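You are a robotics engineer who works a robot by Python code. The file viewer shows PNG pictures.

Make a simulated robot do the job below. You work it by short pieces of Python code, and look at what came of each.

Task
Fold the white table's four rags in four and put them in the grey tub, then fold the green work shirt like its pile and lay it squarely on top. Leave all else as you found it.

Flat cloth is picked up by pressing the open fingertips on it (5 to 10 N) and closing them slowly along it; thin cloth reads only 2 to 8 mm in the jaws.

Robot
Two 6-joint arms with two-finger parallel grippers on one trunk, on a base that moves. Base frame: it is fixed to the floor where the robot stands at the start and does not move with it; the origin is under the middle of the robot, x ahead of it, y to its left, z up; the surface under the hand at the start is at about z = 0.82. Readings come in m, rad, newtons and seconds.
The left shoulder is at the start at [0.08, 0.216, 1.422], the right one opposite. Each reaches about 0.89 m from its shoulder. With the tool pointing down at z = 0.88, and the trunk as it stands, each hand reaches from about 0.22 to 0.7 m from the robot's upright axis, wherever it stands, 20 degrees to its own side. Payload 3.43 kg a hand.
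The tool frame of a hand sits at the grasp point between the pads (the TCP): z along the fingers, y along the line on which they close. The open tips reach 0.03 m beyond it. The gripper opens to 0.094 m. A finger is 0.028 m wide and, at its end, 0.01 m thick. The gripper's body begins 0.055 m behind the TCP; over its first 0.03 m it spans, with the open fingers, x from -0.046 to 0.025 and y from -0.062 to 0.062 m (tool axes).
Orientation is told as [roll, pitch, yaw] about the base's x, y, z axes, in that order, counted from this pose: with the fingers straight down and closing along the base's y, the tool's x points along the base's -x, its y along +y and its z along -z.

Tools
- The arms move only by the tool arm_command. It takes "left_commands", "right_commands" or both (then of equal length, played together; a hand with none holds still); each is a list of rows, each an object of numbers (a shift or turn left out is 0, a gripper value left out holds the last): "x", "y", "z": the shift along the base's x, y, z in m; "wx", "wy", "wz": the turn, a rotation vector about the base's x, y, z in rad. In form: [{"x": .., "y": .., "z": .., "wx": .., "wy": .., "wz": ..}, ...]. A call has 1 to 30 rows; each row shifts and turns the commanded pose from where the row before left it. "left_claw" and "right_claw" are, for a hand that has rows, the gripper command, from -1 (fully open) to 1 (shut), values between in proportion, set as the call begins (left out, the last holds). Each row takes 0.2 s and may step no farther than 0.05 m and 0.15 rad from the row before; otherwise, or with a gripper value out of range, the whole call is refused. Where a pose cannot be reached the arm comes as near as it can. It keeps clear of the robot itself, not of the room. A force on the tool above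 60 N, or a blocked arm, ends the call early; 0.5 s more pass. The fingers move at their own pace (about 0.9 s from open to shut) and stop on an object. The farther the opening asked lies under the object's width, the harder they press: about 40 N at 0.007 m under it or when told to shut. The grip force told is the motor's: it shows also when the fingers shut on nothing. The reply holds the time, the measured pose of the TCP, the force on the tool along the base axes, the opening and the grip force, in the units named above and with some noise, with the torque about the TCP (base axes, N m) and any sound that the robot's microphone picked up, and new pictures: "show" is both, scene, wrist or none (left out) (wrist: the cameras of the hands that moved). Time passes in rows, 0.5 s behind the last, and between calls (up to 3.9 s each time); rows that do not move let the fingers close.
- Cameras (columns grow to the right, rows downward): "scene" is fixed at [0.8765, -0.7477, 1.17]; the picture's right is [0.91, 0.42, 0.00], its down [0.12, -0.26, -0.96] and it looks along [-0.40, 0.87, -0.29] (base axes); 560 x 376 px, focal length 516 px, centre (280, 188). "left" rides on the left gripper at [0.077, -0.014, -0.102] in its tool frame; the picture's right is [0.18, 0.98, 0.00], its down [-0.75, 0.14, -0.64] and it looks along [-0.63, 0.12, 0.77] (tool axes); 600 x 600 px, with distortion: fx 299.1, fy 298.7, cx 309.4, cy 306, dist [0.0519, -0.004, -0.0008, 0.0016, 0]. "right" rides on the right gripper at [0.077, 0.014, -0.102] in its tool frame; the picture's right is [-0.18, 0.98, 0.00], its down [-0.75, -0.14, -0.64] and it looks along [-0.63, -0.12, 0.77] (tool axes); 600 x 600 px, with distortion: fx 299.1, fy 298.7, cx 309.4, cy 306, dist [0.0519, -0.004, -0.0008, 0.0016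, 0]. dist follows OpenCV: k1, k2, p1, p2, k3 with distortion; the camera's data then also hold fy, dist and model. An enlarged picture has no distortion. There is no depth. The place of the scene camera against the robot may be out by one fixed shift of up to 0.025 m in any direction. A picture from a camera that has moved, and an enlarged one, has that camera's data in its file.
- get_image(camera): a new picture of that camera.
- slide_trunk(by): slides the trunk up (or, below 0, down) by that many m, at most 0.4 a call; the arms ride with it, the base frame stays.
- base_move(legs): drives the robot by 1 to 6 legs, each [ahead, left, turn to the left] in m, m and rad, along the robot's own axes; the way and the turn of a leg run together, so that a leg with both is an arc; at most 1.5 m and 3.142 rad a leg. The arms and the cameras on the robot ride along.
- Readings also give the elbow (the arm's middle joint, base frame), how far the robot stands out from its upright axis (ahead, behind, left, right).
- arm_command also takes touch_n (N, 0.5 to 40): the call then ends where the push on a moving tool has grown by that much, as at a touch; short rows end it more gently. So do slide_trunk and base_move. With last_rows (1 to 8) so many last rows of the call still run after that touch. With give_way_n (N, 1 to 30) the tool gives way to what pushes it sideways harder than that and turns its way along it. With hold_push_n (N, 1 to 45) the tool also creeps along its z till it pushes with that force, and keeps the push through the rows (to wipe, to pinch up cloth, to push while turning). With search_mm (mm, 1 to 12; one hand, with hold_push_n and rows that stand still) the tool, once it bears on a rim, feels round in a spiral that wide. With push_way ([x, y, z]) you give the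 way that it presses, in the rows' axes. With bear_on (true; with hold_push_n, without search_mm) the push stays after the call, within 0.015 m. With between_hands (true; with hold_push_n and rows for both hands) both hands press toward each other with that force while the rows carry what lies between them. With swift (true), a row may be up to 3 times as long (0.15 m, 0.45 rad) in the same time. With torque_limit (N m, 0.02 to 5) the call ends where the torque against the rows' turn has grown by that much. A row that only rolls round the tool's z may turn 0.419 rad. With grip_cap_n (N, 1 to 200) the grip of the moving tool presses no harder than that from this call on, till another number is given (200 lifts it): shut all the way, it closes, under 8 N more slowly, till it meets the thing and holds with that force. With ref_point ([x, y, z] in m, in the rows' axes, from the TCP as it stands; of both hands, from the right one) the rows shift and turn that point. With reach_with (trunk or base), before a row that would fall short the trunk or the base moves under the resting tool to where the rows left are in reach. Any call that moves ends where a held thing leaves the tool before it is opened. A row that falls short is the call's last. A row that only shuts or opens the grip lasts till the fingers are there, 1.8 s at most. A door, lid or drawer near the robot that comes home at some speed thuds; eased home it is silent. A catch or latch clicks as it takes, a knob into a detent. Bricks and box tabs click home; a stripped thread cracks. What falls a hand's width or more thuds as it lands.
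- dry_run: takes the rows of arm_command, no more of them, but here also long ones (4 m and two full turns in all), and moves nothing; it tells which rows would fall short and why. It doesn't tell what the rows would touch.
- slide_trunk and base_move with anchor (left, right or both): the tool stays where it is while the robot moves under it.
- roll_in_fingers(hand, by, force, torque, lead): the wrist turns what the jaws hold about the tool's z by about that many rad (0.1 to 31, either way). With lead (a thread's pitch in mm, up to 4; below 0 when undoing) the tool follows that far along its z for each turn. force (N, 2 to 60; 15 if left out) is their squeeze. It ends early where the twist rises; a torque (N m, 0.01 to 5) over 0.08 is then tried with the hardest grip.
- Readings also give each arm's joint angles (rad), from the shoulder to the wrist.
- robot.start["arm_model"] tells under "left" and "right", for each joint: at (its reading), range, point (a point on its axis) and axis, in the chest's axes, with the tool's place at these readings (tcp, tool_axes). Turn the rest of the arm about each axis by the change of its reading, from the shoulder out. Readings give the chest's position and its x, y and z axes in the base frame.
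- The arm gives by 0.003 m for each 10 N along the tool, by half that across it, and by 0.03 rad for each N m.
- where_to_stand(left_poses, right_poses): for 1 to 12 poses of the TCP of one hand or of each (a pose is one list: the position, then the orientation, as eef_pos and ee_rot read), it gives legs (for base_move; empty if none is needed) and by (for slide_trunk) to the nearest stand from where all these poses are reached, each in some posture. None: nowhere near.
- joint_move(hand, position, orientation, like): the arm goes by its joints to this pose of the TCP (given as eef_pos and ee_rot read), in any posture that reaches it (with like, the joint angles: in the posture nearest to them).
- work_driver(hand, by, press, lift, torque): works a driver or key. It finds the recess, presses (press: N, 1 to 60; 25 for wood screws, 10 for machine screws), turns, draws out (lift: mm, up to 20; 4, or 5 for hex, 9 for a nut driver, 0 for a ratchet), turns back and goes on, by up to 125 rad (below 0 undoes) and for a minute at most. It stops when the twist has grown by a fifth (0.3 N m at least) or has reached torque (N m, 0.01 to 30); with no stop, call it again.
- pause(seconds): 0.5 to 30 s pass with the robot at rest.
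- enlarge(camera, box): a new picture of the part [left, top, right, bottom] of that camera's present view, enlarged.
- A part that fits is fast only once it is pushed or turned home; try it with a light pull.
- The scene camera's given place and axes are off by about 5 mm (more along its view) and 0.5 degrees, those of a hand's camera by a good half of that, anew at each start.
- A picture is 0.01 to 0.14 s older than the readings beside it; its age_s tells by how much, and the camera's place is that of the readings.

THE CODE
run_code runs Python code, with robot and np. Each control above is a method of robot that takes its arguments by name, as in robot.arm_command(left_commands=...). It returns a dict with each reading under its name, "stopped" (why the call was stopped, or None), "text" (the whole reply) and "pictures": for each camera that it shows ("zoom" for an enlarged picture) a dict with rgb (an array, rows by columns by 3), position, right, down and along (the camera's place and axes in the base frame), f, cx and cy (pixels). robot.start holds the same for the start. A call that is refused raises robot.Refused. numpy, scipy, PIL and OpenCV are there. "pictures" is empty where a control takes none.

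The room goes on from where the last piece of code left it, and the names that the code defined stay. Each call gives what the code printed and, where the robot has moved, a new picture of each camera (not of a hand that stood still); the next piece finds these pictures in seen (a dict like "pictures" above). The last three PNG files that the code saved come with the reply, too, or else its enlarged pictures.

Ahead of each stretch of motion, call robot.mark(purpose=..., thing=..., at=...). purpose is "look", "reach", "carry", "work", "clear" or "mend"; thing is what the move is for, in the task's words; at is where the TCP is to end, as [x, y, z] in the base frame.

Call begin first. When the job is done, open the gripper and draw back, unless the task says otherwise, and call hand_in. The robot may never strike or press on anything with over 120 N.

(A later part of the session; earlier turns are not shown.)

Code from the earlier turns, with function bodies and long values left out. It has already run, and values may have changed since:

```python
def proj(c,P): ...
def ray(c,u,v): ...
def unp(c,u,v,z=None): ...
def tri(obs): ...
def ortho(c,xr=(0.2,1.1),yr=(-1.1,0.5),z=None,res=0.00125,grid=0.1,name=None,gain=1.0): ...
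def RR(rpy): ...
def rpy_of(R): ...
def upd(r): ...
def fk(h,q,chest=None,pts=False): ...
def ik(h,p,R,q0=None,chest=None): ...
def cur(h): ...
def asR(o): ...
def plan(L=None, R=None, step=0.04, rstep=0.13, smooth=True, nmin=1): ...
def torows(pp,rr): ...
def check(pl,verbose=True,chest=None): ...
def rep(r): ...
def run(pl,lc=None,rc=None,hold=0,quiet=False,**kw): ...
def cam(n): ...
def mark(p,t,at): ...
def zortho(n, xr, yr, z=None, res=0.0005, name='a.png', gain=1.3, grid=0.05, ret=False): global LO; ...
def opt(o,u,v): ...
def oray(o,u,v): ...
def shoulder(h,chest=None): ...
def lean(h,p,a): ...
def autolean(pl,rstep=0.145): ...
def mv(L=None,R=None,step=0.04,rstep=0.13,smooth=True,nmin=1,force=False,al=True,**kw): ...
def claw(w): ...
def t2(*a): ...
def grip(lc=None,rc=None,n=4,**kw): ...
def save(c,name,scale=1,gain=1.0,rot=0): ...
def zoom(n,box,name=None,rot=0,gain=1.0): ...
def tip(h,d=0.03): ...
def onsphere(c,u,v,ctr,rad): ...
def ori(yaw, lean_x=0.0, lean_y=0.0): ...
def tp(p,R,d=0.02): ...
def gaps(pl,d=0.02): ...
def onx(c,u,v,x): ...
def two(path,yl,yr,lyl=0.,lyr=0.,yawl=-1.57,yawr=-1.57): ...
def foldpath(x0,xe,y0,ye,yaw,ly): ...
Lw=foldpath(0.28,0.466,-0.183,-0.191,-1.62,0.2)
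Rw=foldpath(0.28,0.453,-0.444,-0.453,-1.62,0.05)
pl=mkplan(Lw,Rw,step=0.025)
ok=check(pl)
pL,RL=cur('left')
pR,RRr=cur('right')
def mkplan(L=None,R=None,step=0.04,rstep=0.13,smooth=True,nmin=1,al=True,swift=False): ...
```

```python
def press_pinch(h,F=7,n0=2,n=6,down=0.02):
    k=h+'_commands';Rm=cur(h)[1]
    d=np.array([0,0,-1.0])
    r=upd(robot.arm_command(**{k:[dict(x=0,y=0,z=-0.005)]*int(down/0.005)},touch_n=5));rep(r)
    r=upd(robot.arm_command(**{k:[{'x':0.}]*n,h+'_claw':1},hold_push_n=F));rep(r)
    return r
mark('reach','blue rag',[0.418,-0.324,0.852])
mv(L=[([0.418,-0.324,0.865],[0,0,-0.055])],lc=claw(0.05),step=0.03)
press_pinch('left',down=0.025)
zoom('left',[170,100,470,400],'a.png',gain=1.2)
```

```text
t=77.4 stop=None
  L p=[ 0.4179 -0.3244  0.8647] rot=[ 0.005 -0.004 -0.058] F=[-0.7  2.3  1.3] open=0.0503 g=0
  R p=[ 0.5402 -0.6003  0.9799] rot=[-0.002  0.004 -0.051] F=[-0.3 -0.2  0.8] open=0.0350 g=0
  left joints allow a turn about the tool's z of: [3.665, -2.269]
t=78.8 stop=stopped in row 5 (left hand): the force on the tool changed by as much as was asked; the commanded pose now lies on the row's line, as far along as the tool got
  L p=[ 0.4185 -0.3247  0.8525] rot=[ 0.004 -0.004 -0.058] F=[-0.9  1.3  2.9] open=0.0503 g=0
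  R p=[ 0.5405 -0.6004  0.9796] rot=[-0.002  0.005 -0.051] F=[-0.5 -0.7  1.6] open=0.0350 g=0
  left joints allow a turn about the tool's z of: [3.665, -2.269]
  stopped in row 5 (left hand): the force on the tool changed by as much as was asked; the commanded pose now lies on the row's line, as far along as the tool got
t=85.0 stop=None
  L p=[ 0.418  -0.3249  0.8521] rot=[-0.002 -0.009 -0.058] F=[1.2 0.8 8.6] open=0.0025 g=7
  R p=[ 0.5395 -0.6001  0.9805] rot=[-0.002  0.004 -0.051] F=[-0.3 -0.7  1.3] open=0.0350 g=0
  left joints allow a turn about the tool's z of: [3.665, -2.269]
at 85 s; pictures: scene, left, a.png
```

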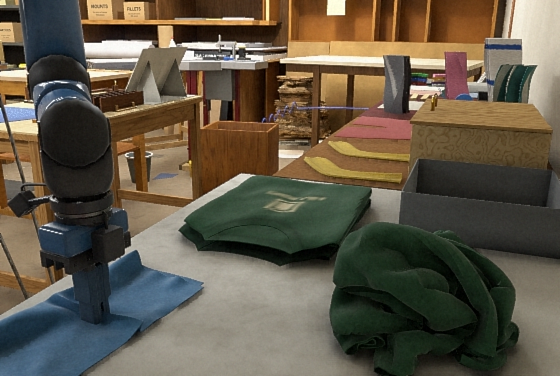

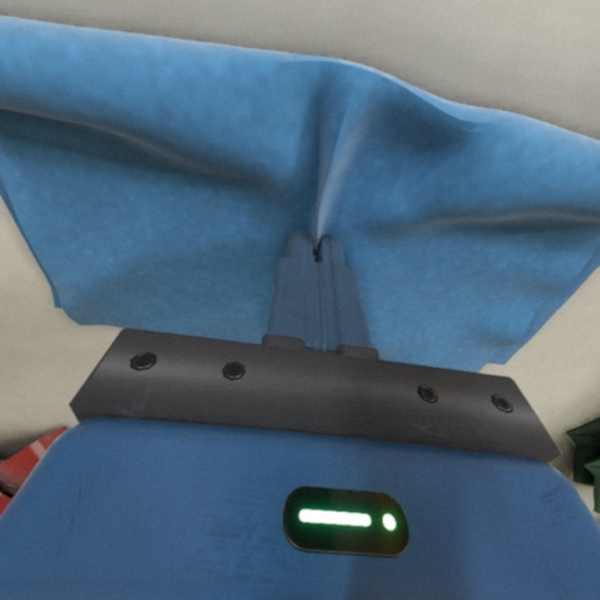

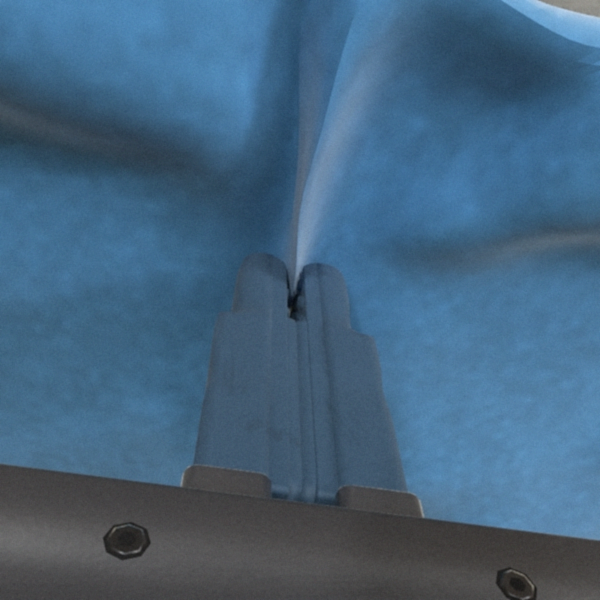

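```python
mark('work','blue rag',[0.418,-0.324,0.92])
mv(L=[([0.418,-0.324,0.91],[0,0,-0.055])],step=0.02)
zoom('scene',[0,210,248,376],'a.png',gain=1.3)
```

```text
t=86.0 stop=None
  L p=[ 0.4178 -0.3233  0.9073] rot=[ 0.002  0.002 -0.058] F=[ 0.9  1.3 -0.7] open=0.0024 g=7
  R p=[ 0.54   -0.6001  0.9803] rot=[-0.002  0.004 -0.051] F=[-0.1 -0.7  1.5] open=0.0350 g=0
  left joints allow a turn about the tool's z of: [3.665, -2.269]
at 86 s; pictures: scene, left, a.png
```

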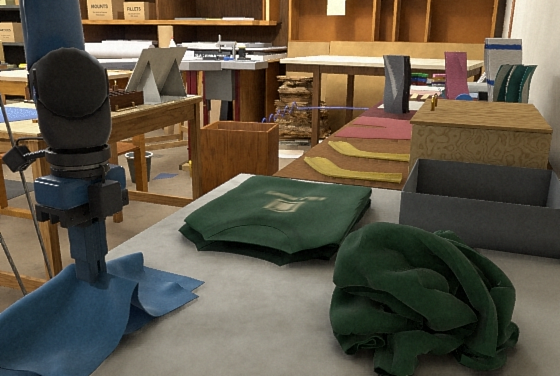

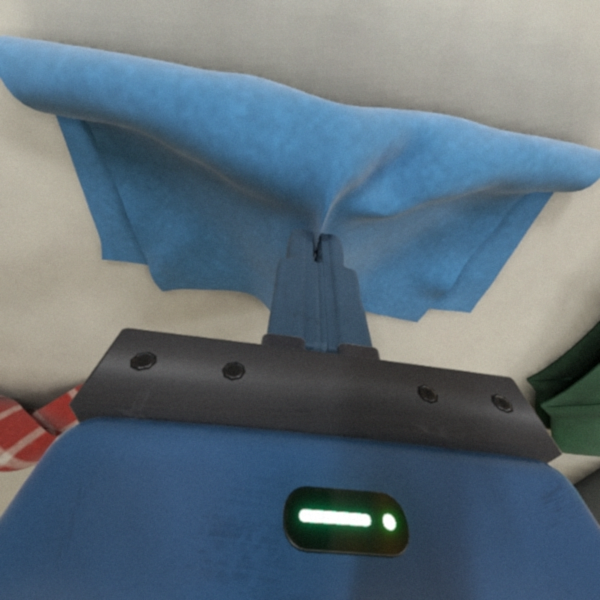

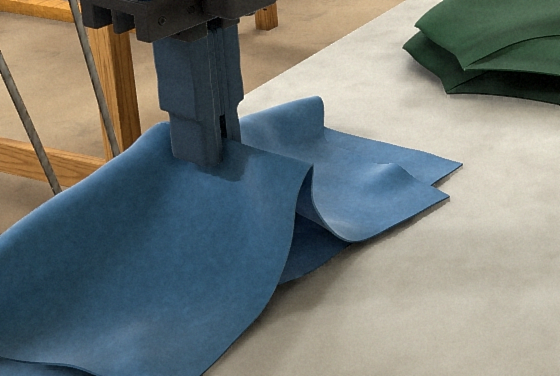

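```python
cl=cam('left')
for uv in [(103,259),(471,313),(163,290),(418,321),(57,116),(553,193)]: print(uv,unp(cl,*uv,0.823).round(3))
OL=zortho('left',(0.28,0.56),(-0.52,-0.12),name='a.png',gain=1.1)
```

```text
(103, 259) [ 0.469 -0.462  0.823]
(471, 313) [ 0.484 -0.184  0.823]
(163, 290) [ 0.492 -0.427  0.823]
(418, 321) [ 0.498 -0.222  0.823]
(57, 116) [ 0.385 -0.458  0.823]
(553, 193) [ 0.388 -0.182  0.823]
at 86 s; pictures: a.png
```

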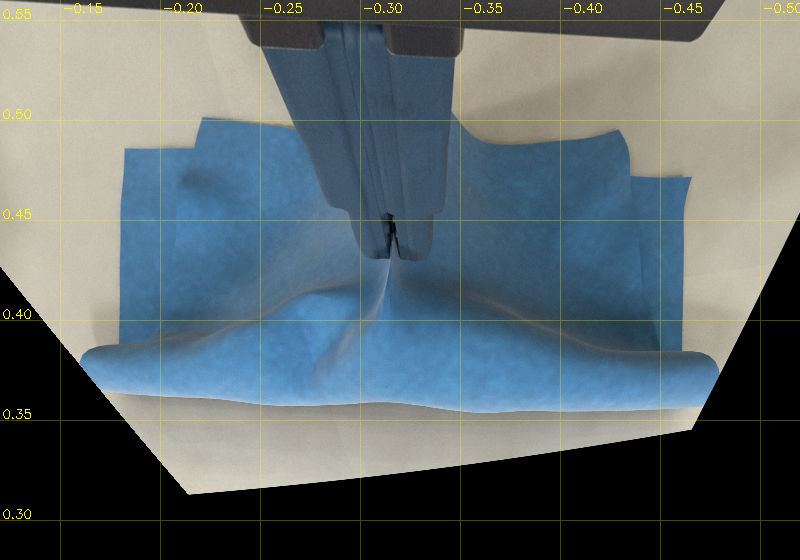

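```python
mark('mend','blue rag',[0.414,-0.324,0.853])
mv(L=[([0.414,-0.324,0.8535],[0,0,-0.055])],step=0.02)
r=grip(lc=claw(0.07),n=4)
mv(L=[([0.41,-0.324,0.88],[0,0,-0.055]),([0.405,-0.31,0.94],[0,0,-0.055])],step=0.03)
OL=zortho('left',(0.28,0.56),(-0.52,-0.12),name='a.png',gain=1.1)
zoom('scene',[0,210,248,376],'b.png',gain=1.3)
```

```text
t=87.1 stop=None
  L p=[ 0.4141 -0.3245  0.8534] rot=[ 0.002  0.004 -0.049] F=[-1.4  1.5  1.3] open=0.0024 g=6
  R p=[ 0.5399 -0.6001  0.9803] rot=[-0.002  0.004 -0.051] F=[-0.1 -0.8  1.4] open=0.0350 g=0
  left joints allow a turn about the tool's z of: [3.665, -2.269]
t=88.9 stop=None
  L p=[ 0.4139 -0.3244  0.8533] rot=[ 0.002  0.004 -0.049] F=[-0.9  0.7 -0.2] open=0.0694 g=0
  R p=[ 0.54   -0.6001  0.9802] rot=[-0.002  0.004 -0.051] F=[-0.2 -0.6  1.4] open=0.0350 g=0
  left joints allow a turn about the tool's z of: [3.665, -2.269]
t=90.0 stop=None
  L p=[ 0.4052 -0.3099  0.94  ] rot=[-0.004 -0.002 -0.058] F=[-0.4  1.9 -0.9] open=0.0699 g=0
  R p=[ 0.54   -0.5999  0.9802] rot=[-0.002  0.004 -0.051] F=[ 0.  -0.6  1.4] open=0.0350 g=0
  left joints allow a turn about the tool's z of: [3.665, -2.269]
at 90 s; pictures: scene, left, a.png, b.png
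```

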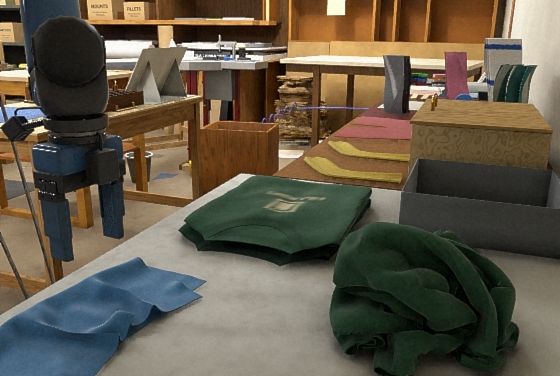

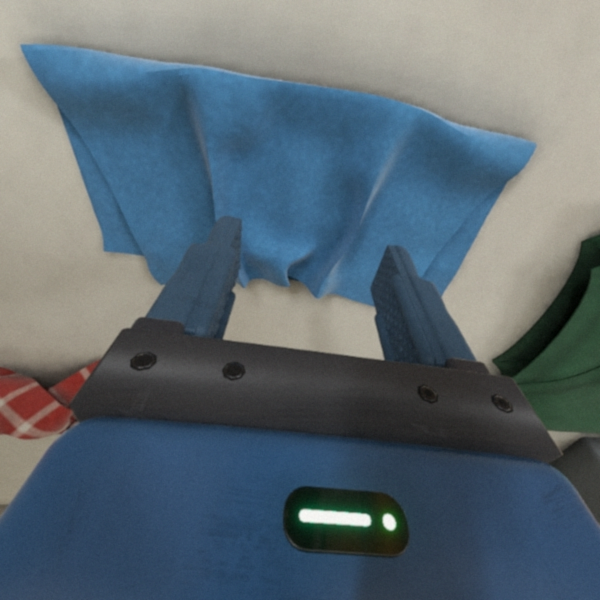

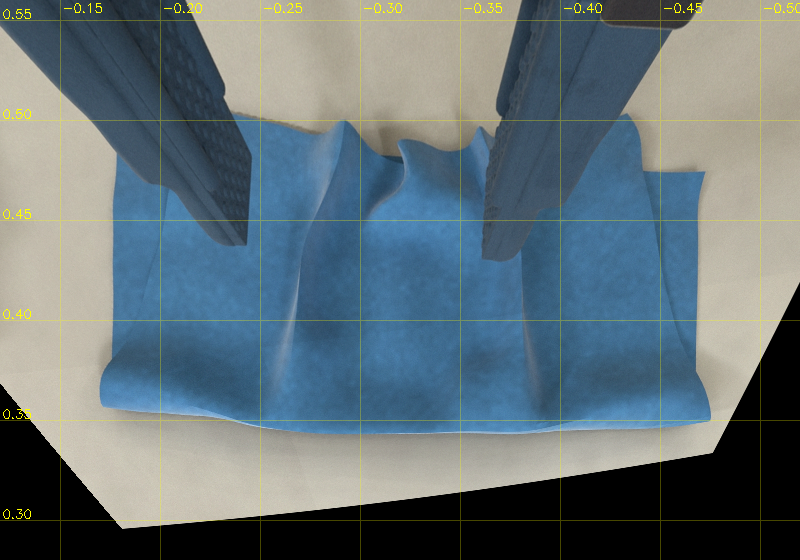

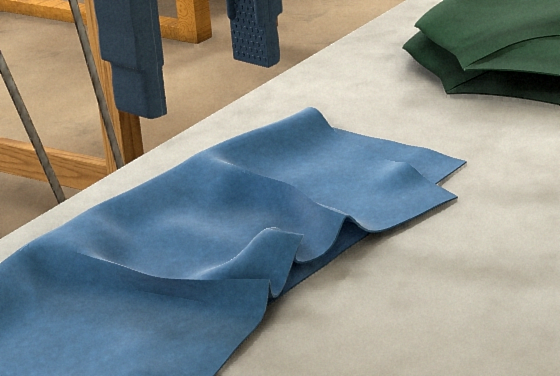

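```python
o=[0,0,-0.055]
mark('mend','blue rag',[0.462,-0.197,0.853])
mv(L=[([0.465,-0.245,0.90],o),([0.474,-0.243,0.8525],o)],R=[([0.475,-0.43,0.91],o),([0.470,-0.408,0.8525],o)],lc=claw(0.012),rc=claw(0.012),step=0.03)
mv(L=[([0.461,-0.200,0.8525],o)],R=[([0.449,-0.449,0.8525],o)],step=0.008)
mv(L=[([0.46,-0.200,0.88],o),([0.42,-0.205,0.93],o)],R=[([0.449,-0.449,0.88],o),([0.42,-0.45,0.95],o)],step=0.03)
OL=zortho('left',(0.28,0.56),(-0.42,-0.08),name='a.png',gain=1.1)
OR=zortho('right',(0.28,0.56),(-0.58,-0.24),name='b.png',gain=1.3)
zoom('scene',[0,210,248,376],'c.png',gain=1.3)
```

```text
t=92.2 stop=None
  L p=[ 0.4737 -0.2427  0.8532] rot=[-0.002  0.004 -0.049] F=[-0.1  1.6  1.9] open=0.0118 g=0
  R p=[ 0.4701 -0.4079  0.853 ] rot=[-0.002  0.    -0.052] F=[-0.1 -1.3  3.5] open=0.0120 g=0
  left joints allow a turn about the tool's z of: [3.316, -2.443]
  right joints allow a turn about the tool's z of: [2.793, -3.142]
t=93.9 stop=None
  L p=[ 0.4613 -0.201   0.853 ] rot=[ 0.002 -0.002 -0.056] F=[-1.7 -3.   4. ] open=0.0118 g=0
  R p=[ 0.4493 -0.4487  0.8531] rot=[ 0.007 -0.005 -0.058] F=[2.1 1.7 4.5] open=0.0118 g=0
  left joints allow a turn about the tool's z of: [3.316, -2.618]
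  right joints allow a turn about the tool's z of: [2.793, -2.967]
t=95.6 stop=None
  L p=[ 0.4196 -0.2044  0.9295] rot=[ 0.005  0.002 -0.056] F=[-1.   2.8 -0.1] open=0.0118 g=0
  R p=[ 0.4195 -0.4503  0.949 ] rot=[-0.007  0.004 -0.059] F=[-0.1 -1.1  0.6] open=0.0120 g=0
  left joints allow a turn about the tool's z of: [3.316, -2.443]
  right joints allow a turn about the tool's z of: [2.793, -2.967]
at 96 s; pictures: scene, right, left, a.png, b.png, c.png
```

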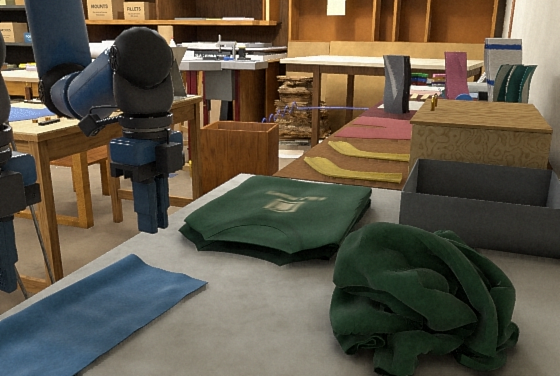

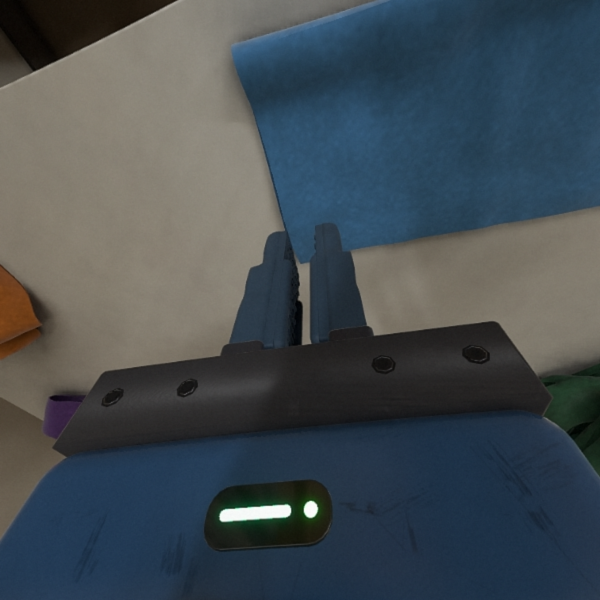

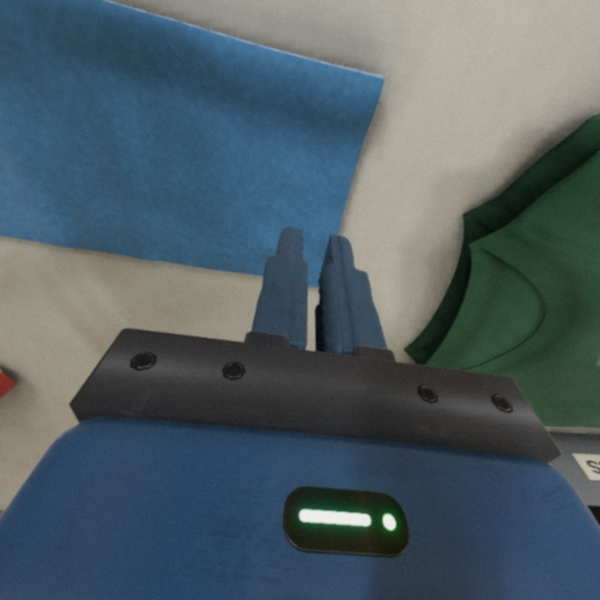

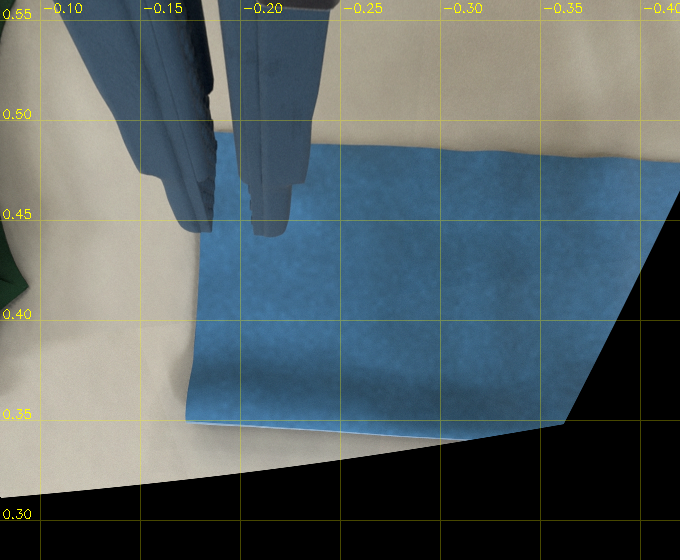

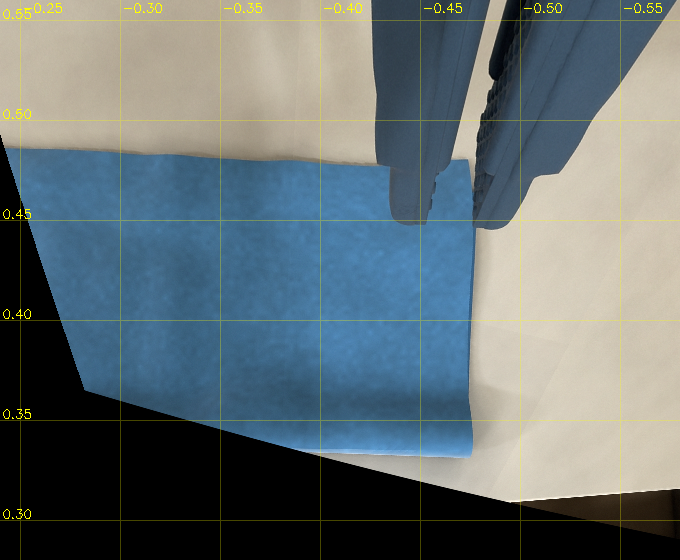

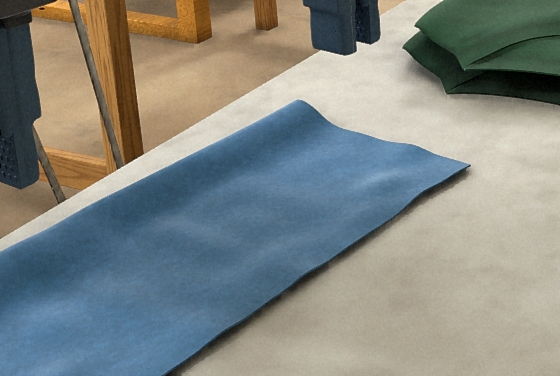

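```python
def edge_pinch(h,dirn,w=0.05,F=8,frac=0.8,cap=7,n=8):
    # dirn: horizontal unit vector from the outer finger toward the inner one; the hand follows so the inner finger hardly slides
    k=h+'_commands';d=np.array([dirn[0],dirn[1],0.])*(w-0.008)/2*frac
    r=upd(robot.arm_command(**{k:[{'x':0.}]*2},hold_push_n=F));rep(r)
    m=n-3
    rows=[dict(x=d[0]/m,y=d[1]/m)]*m+[{'x':0.}]*3
    r=upd(robot.arm_command(**{k:rows,h+'_claw':1},hold_push_n=F,grip_cap_n=cap));rep(r)
    return r
mark('reach','blue rag',[0.415,-0.457,0.852])
mv(R=[([0.415,-0.457,0.88],o),([0.415,-0.457,0.853],o)],rc=claw(0.05),step=0.03)
zoom('right',[170,100,470,400],'a.png',gain=1.4)
edge_pinch('right',(0.055,1))
zoom('right',[170,100,470,400],'b.png',gain=1.4)
```

```text
t=96.9 stop=None
  L p=[ 0.4198 -0.2045  0.9294] rot=[ 0.005  0.002 -0.056] F=[-0.9  2.6 -0.1] open=0.0118 g=0
  R p=[ 0.4156 -0.4567  0.853 ] rot=[-0.004  0.    -0.049] F=[ 0.2 -0.6  1. ] open=0.0500 g=0
  right joints allow a turn about the tool's z of: [2.793, -2.967]
t=97.7 stop=None
  L p=[ 0.4196 -0.2046  0.9294] rot=[ 0.005  0.    -0.056] F=[-0.8  2.7 -0.2] open=0.0118 g=0
  R p=[ 0.4155 -0.4565  0.8521] rot=[ 0.    -0.003 -0.049] F=[ 0.4 -0.6  9.6] open=0.0498 g=0
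  right joints allow a turn about the tool's z of: [2.793, -2.967]
t=100.3 stop=None
  L p=[ 0.4196 -0.2041  0.9294] rot=[ 0.005  0.    -0.056] F=[-1.1  2.5  0. ] open=0.0118 g=0
  R p=[ 0.4162 -0.4389  0.8521] rot=[ 0.005 -0.002 -0.049] F=[-0.4 -1.1  6.6] open=0.0151 g=2
  right joints allow a turn about the tool's z of: [2.793, -3.142]
at 100 s; pictures: scene, right, a.png, b.png
```

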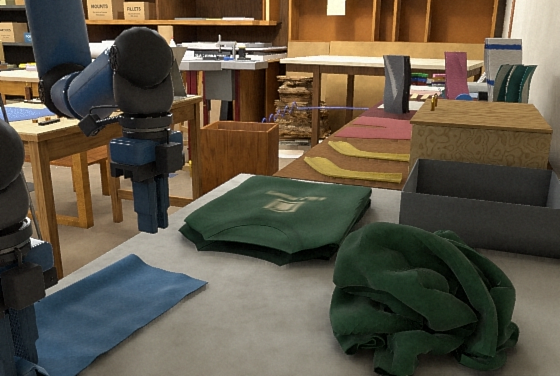

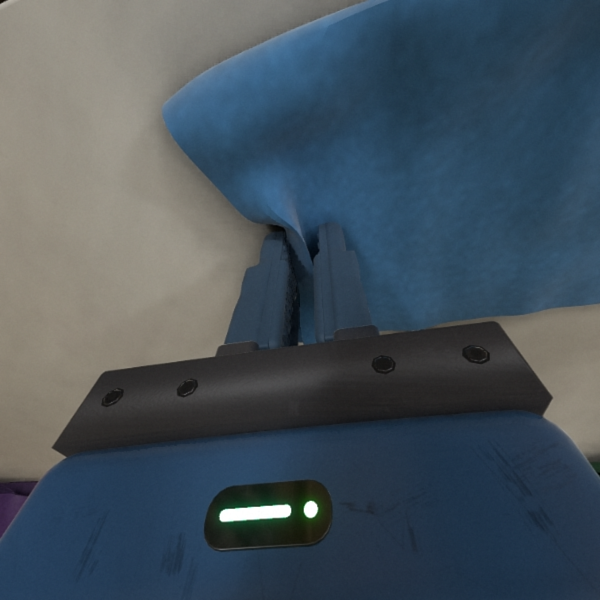

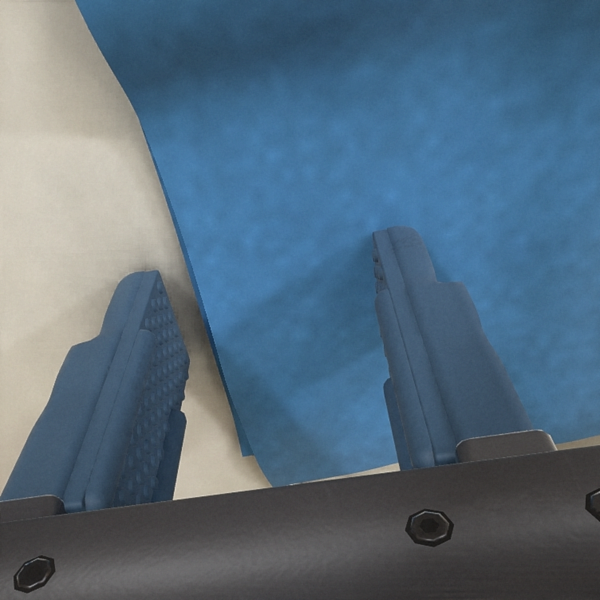

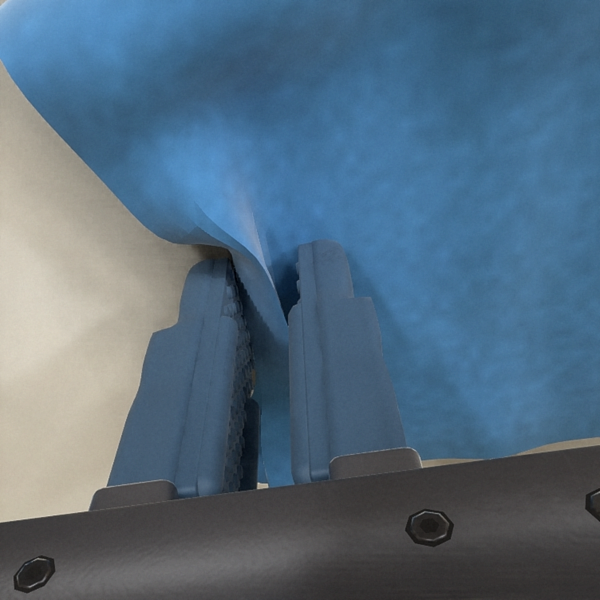

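```python
grip(rc=1,n=3,grip_cap_n=200)
mark('work','blue rag',[0.423,-0.215,0.87])
mv(R=[([0.417,-0.425,0.895],o)],L=[([0.41,-0.06,0.96],o)],step=0.03)
zoom('right',[100,50,500,450],'a.png',gain=1.4)
zoom('scene',[0,210,248,376],'c.png',gain=1.3)
```

```text
t=101.3 stop=None
  L p=[ 0.4195 -0.2044  0.9295] rot=[ 0.005  0.    -0.056] F=[-1.2  2.5 -0.2] open=0.0118 g=0
  R p=[ 0.4164 -0.4397  0.8521] rot=[ 0.005  0.    -0.047] F=[ 0.  -1.   6.2] open=0.0060 g=23
  right joints allow a turn about the tool's z of: [2.793, -3.142]
t=102.9 stop=None
  L p=[ 0.4108 -0.0602  0.9598] rot=[-0.002 -0.038 -0.056] F=[-1.4  1.7 -1. ] open=0.0118 g=0
  R p=[ 0.417  -0.4256  0.8924] rot=[-0.002  0.005 -0.056] F=[ 0.2 -0.3 -0.3] open=0.0052 g=40
  left joints allow a turn about the tool's z of: [2.967, -2.967]
  right joints allow a turn about the tool's z of: [2.793, -3.142]
at 103 s; pictures: scene, right, left, a.png, c.png
```

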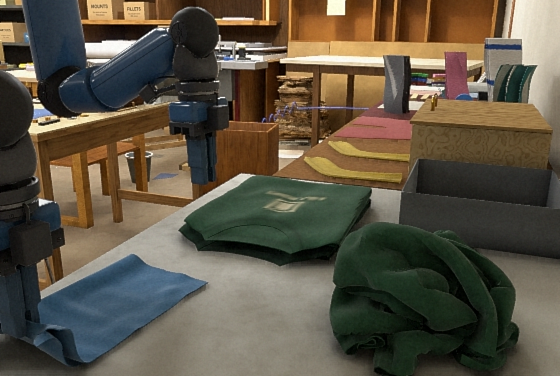

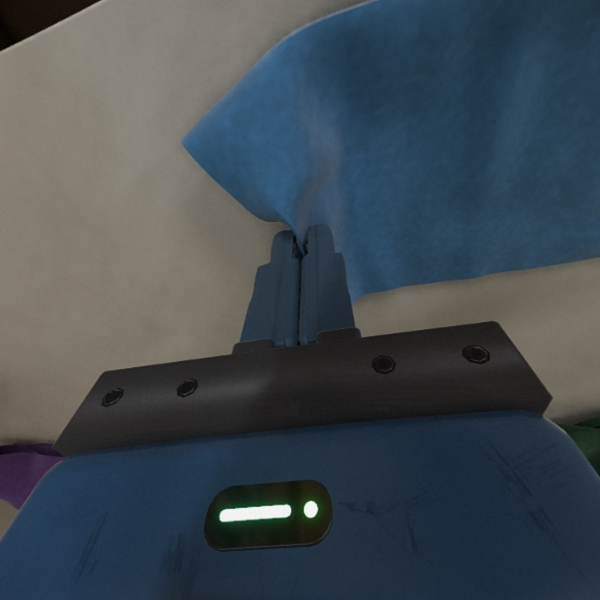

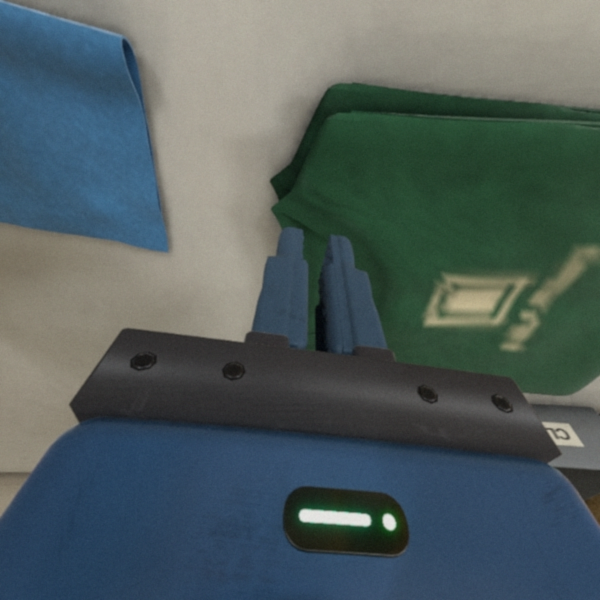

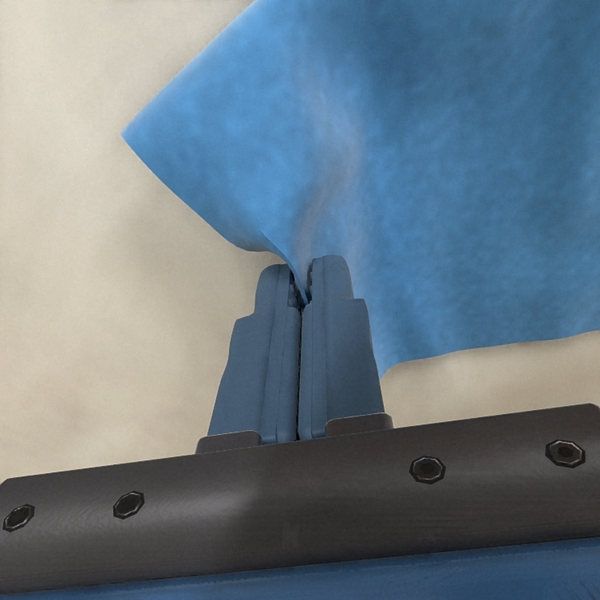

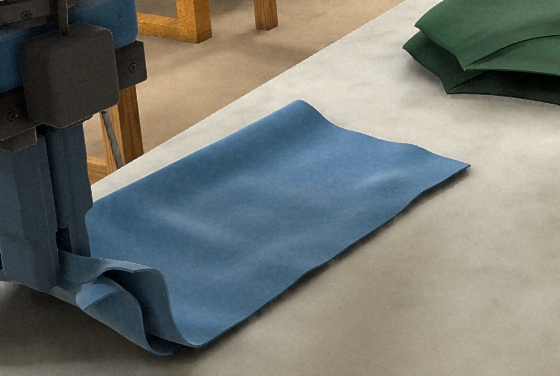

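```python
mv(R=[([0.419,-0.385,0.93],o),([0.422,-0.32,0.945],o),([0.426,-0.255,0.915],o),([0.428,-0.219,0.872],o)],step=0.025)
zoom('right',[100,50,500,450],'a.png',gain=1.4)
zoom('scene',[0,210,248,376],'b.png',gain=1.3)
zoom('left',[0,0,300,300],'c.png',gain=1.2)
```

```text
t=105.3 stop=None
  L p=[ 0.4108 -0.0599  0.9596] rot=[-0.002 -0.038 -0.056] F=[-1.7  1.8 -1.6] open=0.0118 g=0
  R p=[ 0.4276 -0.2179  0.8719] rot=[-0.003 -0.004 -0.056] F=[-0.1 -0.7  1.2] open=0.0052 g=40
  right joints allow a turn about the tool's z of: [2.269, -3.665]
at 105 s; pictures: scene, right, a.png, b.png, c.png
```

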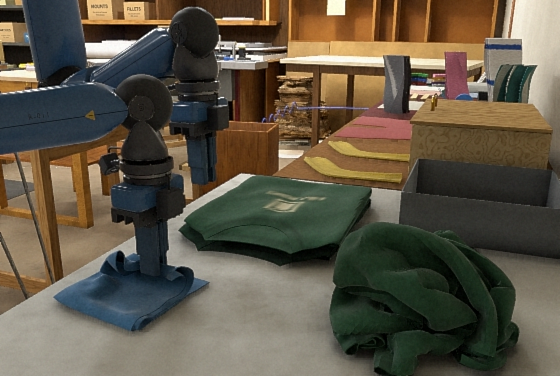

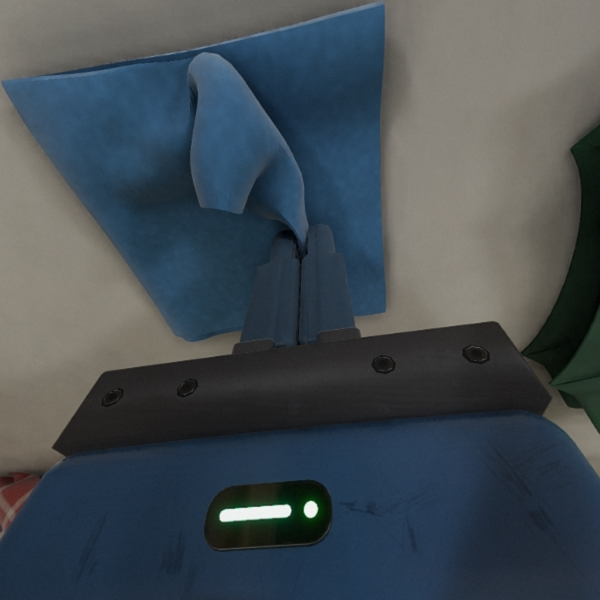

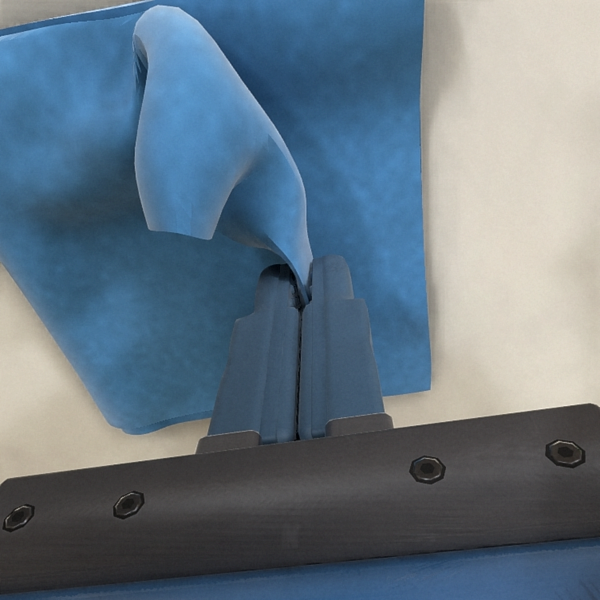

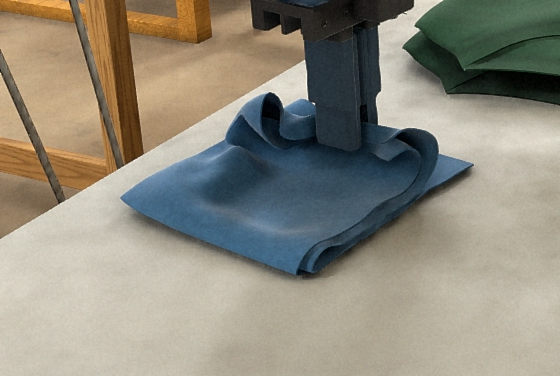

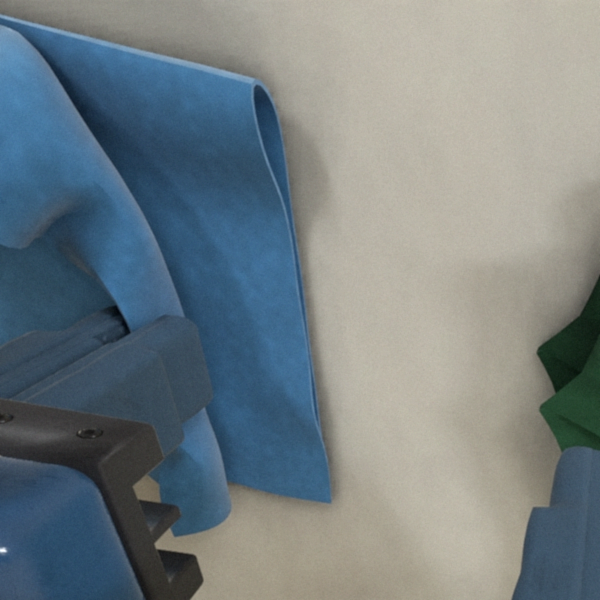

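```python
mv(R=[([0.428,-0.209,0.874],[-0.3,0,-0.055])],step=0.02)
grip(rc=claw(0.035),n=3)
zoom('right',[100,50,500,450],'a.png',gain=1.4)
zoom('scene',[0,210,248,376],'b.png',gain=1.3)
```

```text
t=106.3 stop=None
  L p=[ 0.4107 -0.06    0.9597] rot=[-0.002 -0.038 -0.056] F=[-1.8  1.4 -1.5] open=0.0118 g=0
  R p=[ 0.4277 -0.2094  0.8747] rot=[-0.291  0.004 -0.056] F=[-1.2 -0.9  0.9] open=0.0050 g=40
  right joints allow a turn about the tool's z of: [2.094, -3.665]
t=107.7 stop=None
  L p=[ 0.4106 -0.0601  0.9597] rot=[-0.002 -0.038 -0.056] F=[-1.8  1.2 -1.6] open=0.0118 g=0
  R p=[ 0.4276 -0.2096  0.8744] rot=[-0.291  0.004 -0.056] F=[-1.2 -0.8  1. ] open=0.0351 g=0
  right joints allow a turn about the tool's z of: [2.094, -3.665]
at 108 s; pictures: scene, right, a.png, b.png
```

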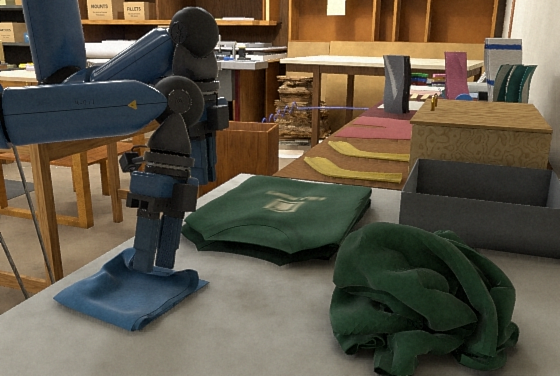

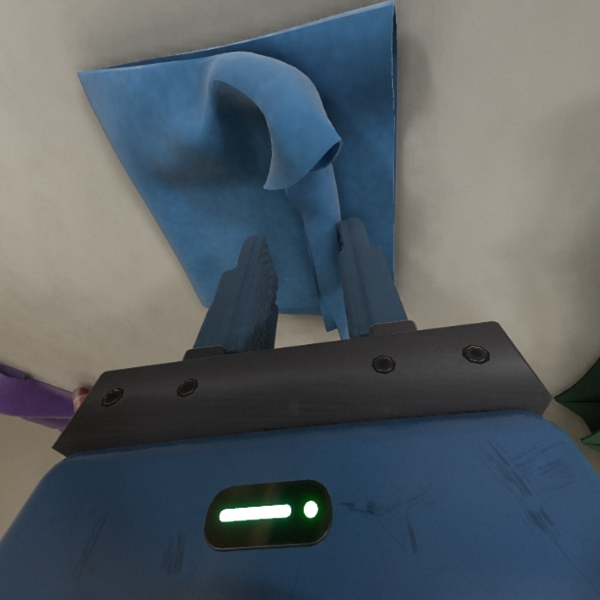

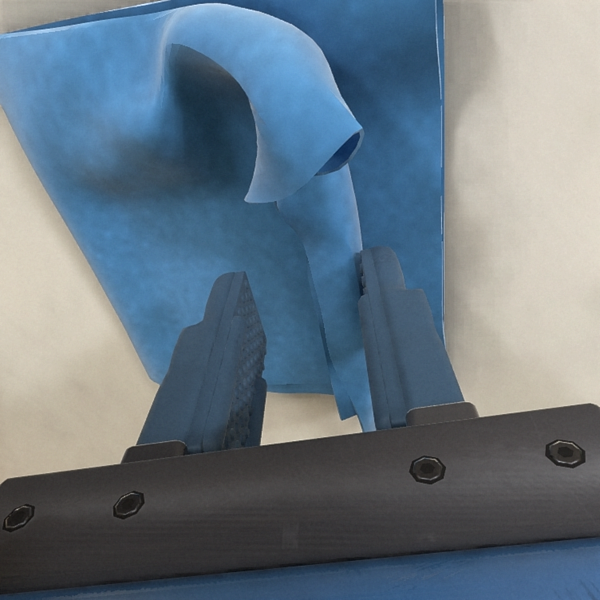

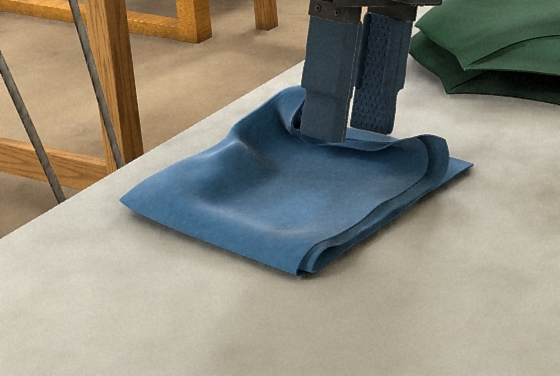

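```python
mark('work','blue rag',[0.40,-0.16,0.867])
mv(R=[([0.42,-0.195,0.868],[-0.05,0,-0.055]),([0.405,-0.16,0.867],[0,0,-0.055]),([0.40,-0.15,0.90],o),([0.40,-0.24,0.95],o)],
   L=[([0.41,-0.02,0.96],None),([0.41,0.02,0.96],None),([0.41,0.02,0.96],None),([0.41,-0.02,0.96],None)],step=0.02)
OR=zortho('right',(0.28,0.56),(-0.40,-0.10),name='b.png',gain=1.3)
zoom('scene',[0,210,248,376],'c.png',gain=1.3)
```

```text
t=110.5 stop=None
  L p=[ 0.4097 -0.02    0.9601] rot=[-0.002 -0.038 -0.056] F=[ 0.6  0.  -0.7] open=0.0118 g=0
  R p=[ 0.3998 -0.2394  0.9503] rot=[-0.003 -0.005 -0.056] F=[-0.2  0.2  1. ] open=0.0351 g=0
  left joints allow a turn about the tool's z of: [2.793, -2.967]
  right joints allow a turn about the tool's z of: [2.269, -3.665]
at 111 s; pictures: scene, right, left, b.png, c.png
```

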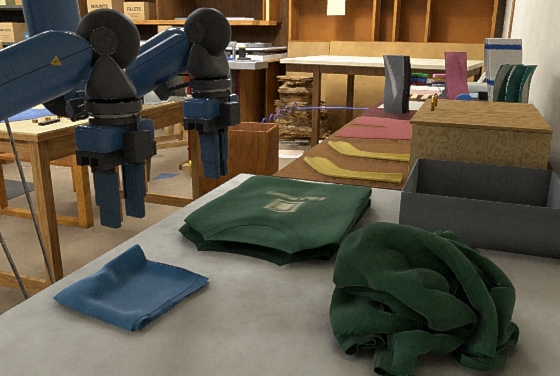

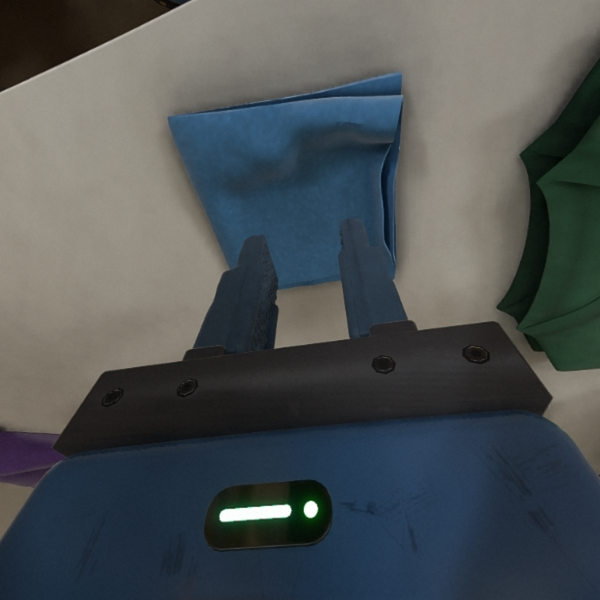

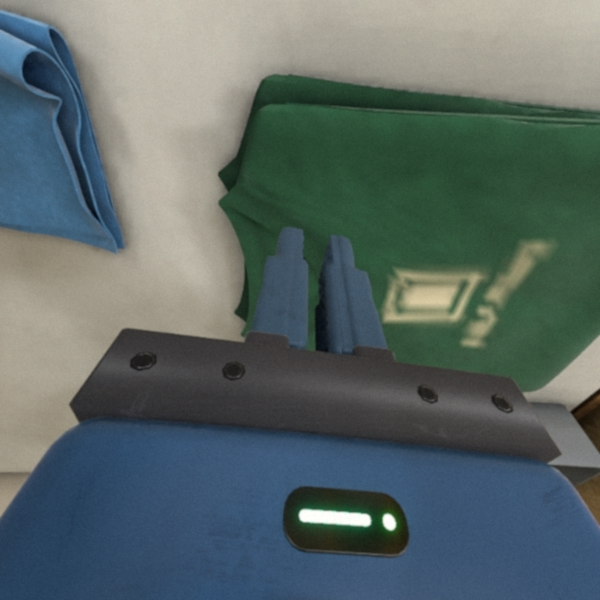

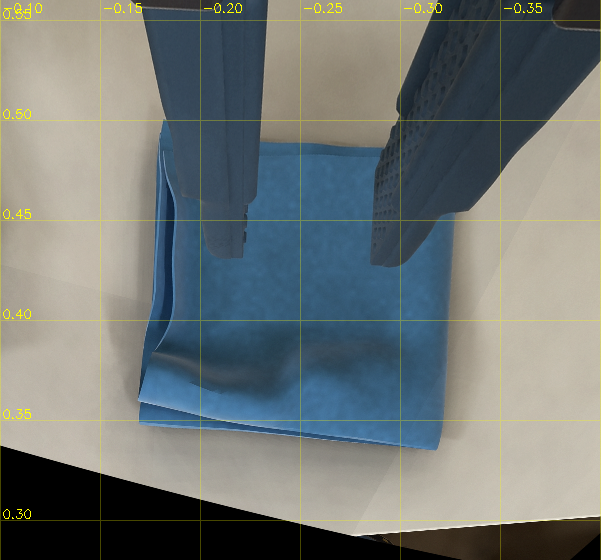

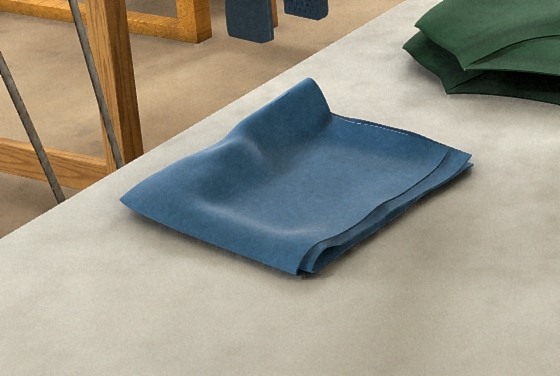

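```python
mark('reach','blue rag',[0.408,-0.306,0.852])
mv(L=[([0.41,-0.18,0.95],o),([0.408,-0.306,0.90],o),([0.408,-0.306,0.853],o)],
   R=[([0.43,-0.42,0.97],o),([0.47,-0.53,0.98],o),([0.48,-0.55,0.99],o)],lc=claw(0.052),step=0.035)
zoom('left',[170,100,470,400],'a.png',gain=1.2)
edge_pinch('left',(0.055,1),w=0.052,cap=12,n=6)
grip(lc=1,n=2,grip_cap_n=200)
mark('carry','blue rag',[0.78,0.22,0.875])
mv(L=[([0.408,-0.27,0.92],o)],step=0.03)
zoom('left',[100,50,500,450],'b.png',gain=1.2)
zoom('scene',[0,210,248,376],'c.png',gain=1.3)
```

```text
t=113.2 stop=None
  L p=[ 0.4078 -0.3061  0.8537] rot=[ 0.     0.    -0.052] F=[-0.3  2.7  4.5] open=0.0519 g=0
  R p=[ 0.4795 -0.5508  0.9896] rot=[-0.017 -0.119 -0.052] F=[-0.1  0.5  0.7] open=0.0351 g=0
  left joints allow a turn about the tool's z of: [3.491, -2.269]
  right joints allow a turn about the tool's z of: [3.142, -2.793]
t=113.8 stop=None
  L p=[ 0.408  -0.3062  0.8533] rot=[ 0.002 -0.002 -0.052] F=[-1.6  3.3  7.2] open=0.0519 g=0
  R p=[ 0.4791 -0.5502  0.9898] rot=[-0.019 -0.119 -0.052] F=[0.  0.3 0.5] open=0.0351 g=0
  left joints allow a turn about the tool's z of: [3.491, -2.269]
t=116.1 stop=None
  L p=[ 0.4091 -0.2891  0.8533] rot=[ 0.002 -0.007 -0.056] F=[ 0.   1.5 10.8] open=0.0253 g=2
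  R p=[ 0.4791 -0.5504  0.9897] rot=[-0.019 -0.119 -0.054] F=[0.1 0.2 0.5] open=0.0351 g=0
  left joints allow a turn about the tool's z of: [3.491, -2.269]
t=117.3 stop=None
  L p=[ 0.4092 -0.2896  0.8532] rot=[ 0.002 -0.004 -0.054] F=[-1.5 -0.5 11.1] open=0.0102 g=38
  R p=[ 0.4791 -0.5504  0.9898] rot=[-0.019 -0.119 -0.054] F=[0.1 0.3 0.6] open=0.0351 g=0
  left joints allow a turn about the tool's z of: [3.491, -2.269]
t=118.4 stop=None
  L p=[ 0.4074 -0.2681  0.9168] rot=[-0.005  0.005 -0.054] F=[-0.2 -0.7  1.1] open=0.0101 g=38
  R p=[ 0.4803 -0.5507  0.9899] rot=[-0.019 -0.119 -0.054] F=[-0.9 -0.1  1. ] open=0.0351 g=0
  left joints allow a turn about the tool's z of: [3.491, -2.443]
at 118 s; pictures: scene, right, left, a.png, b.png, c.png
```

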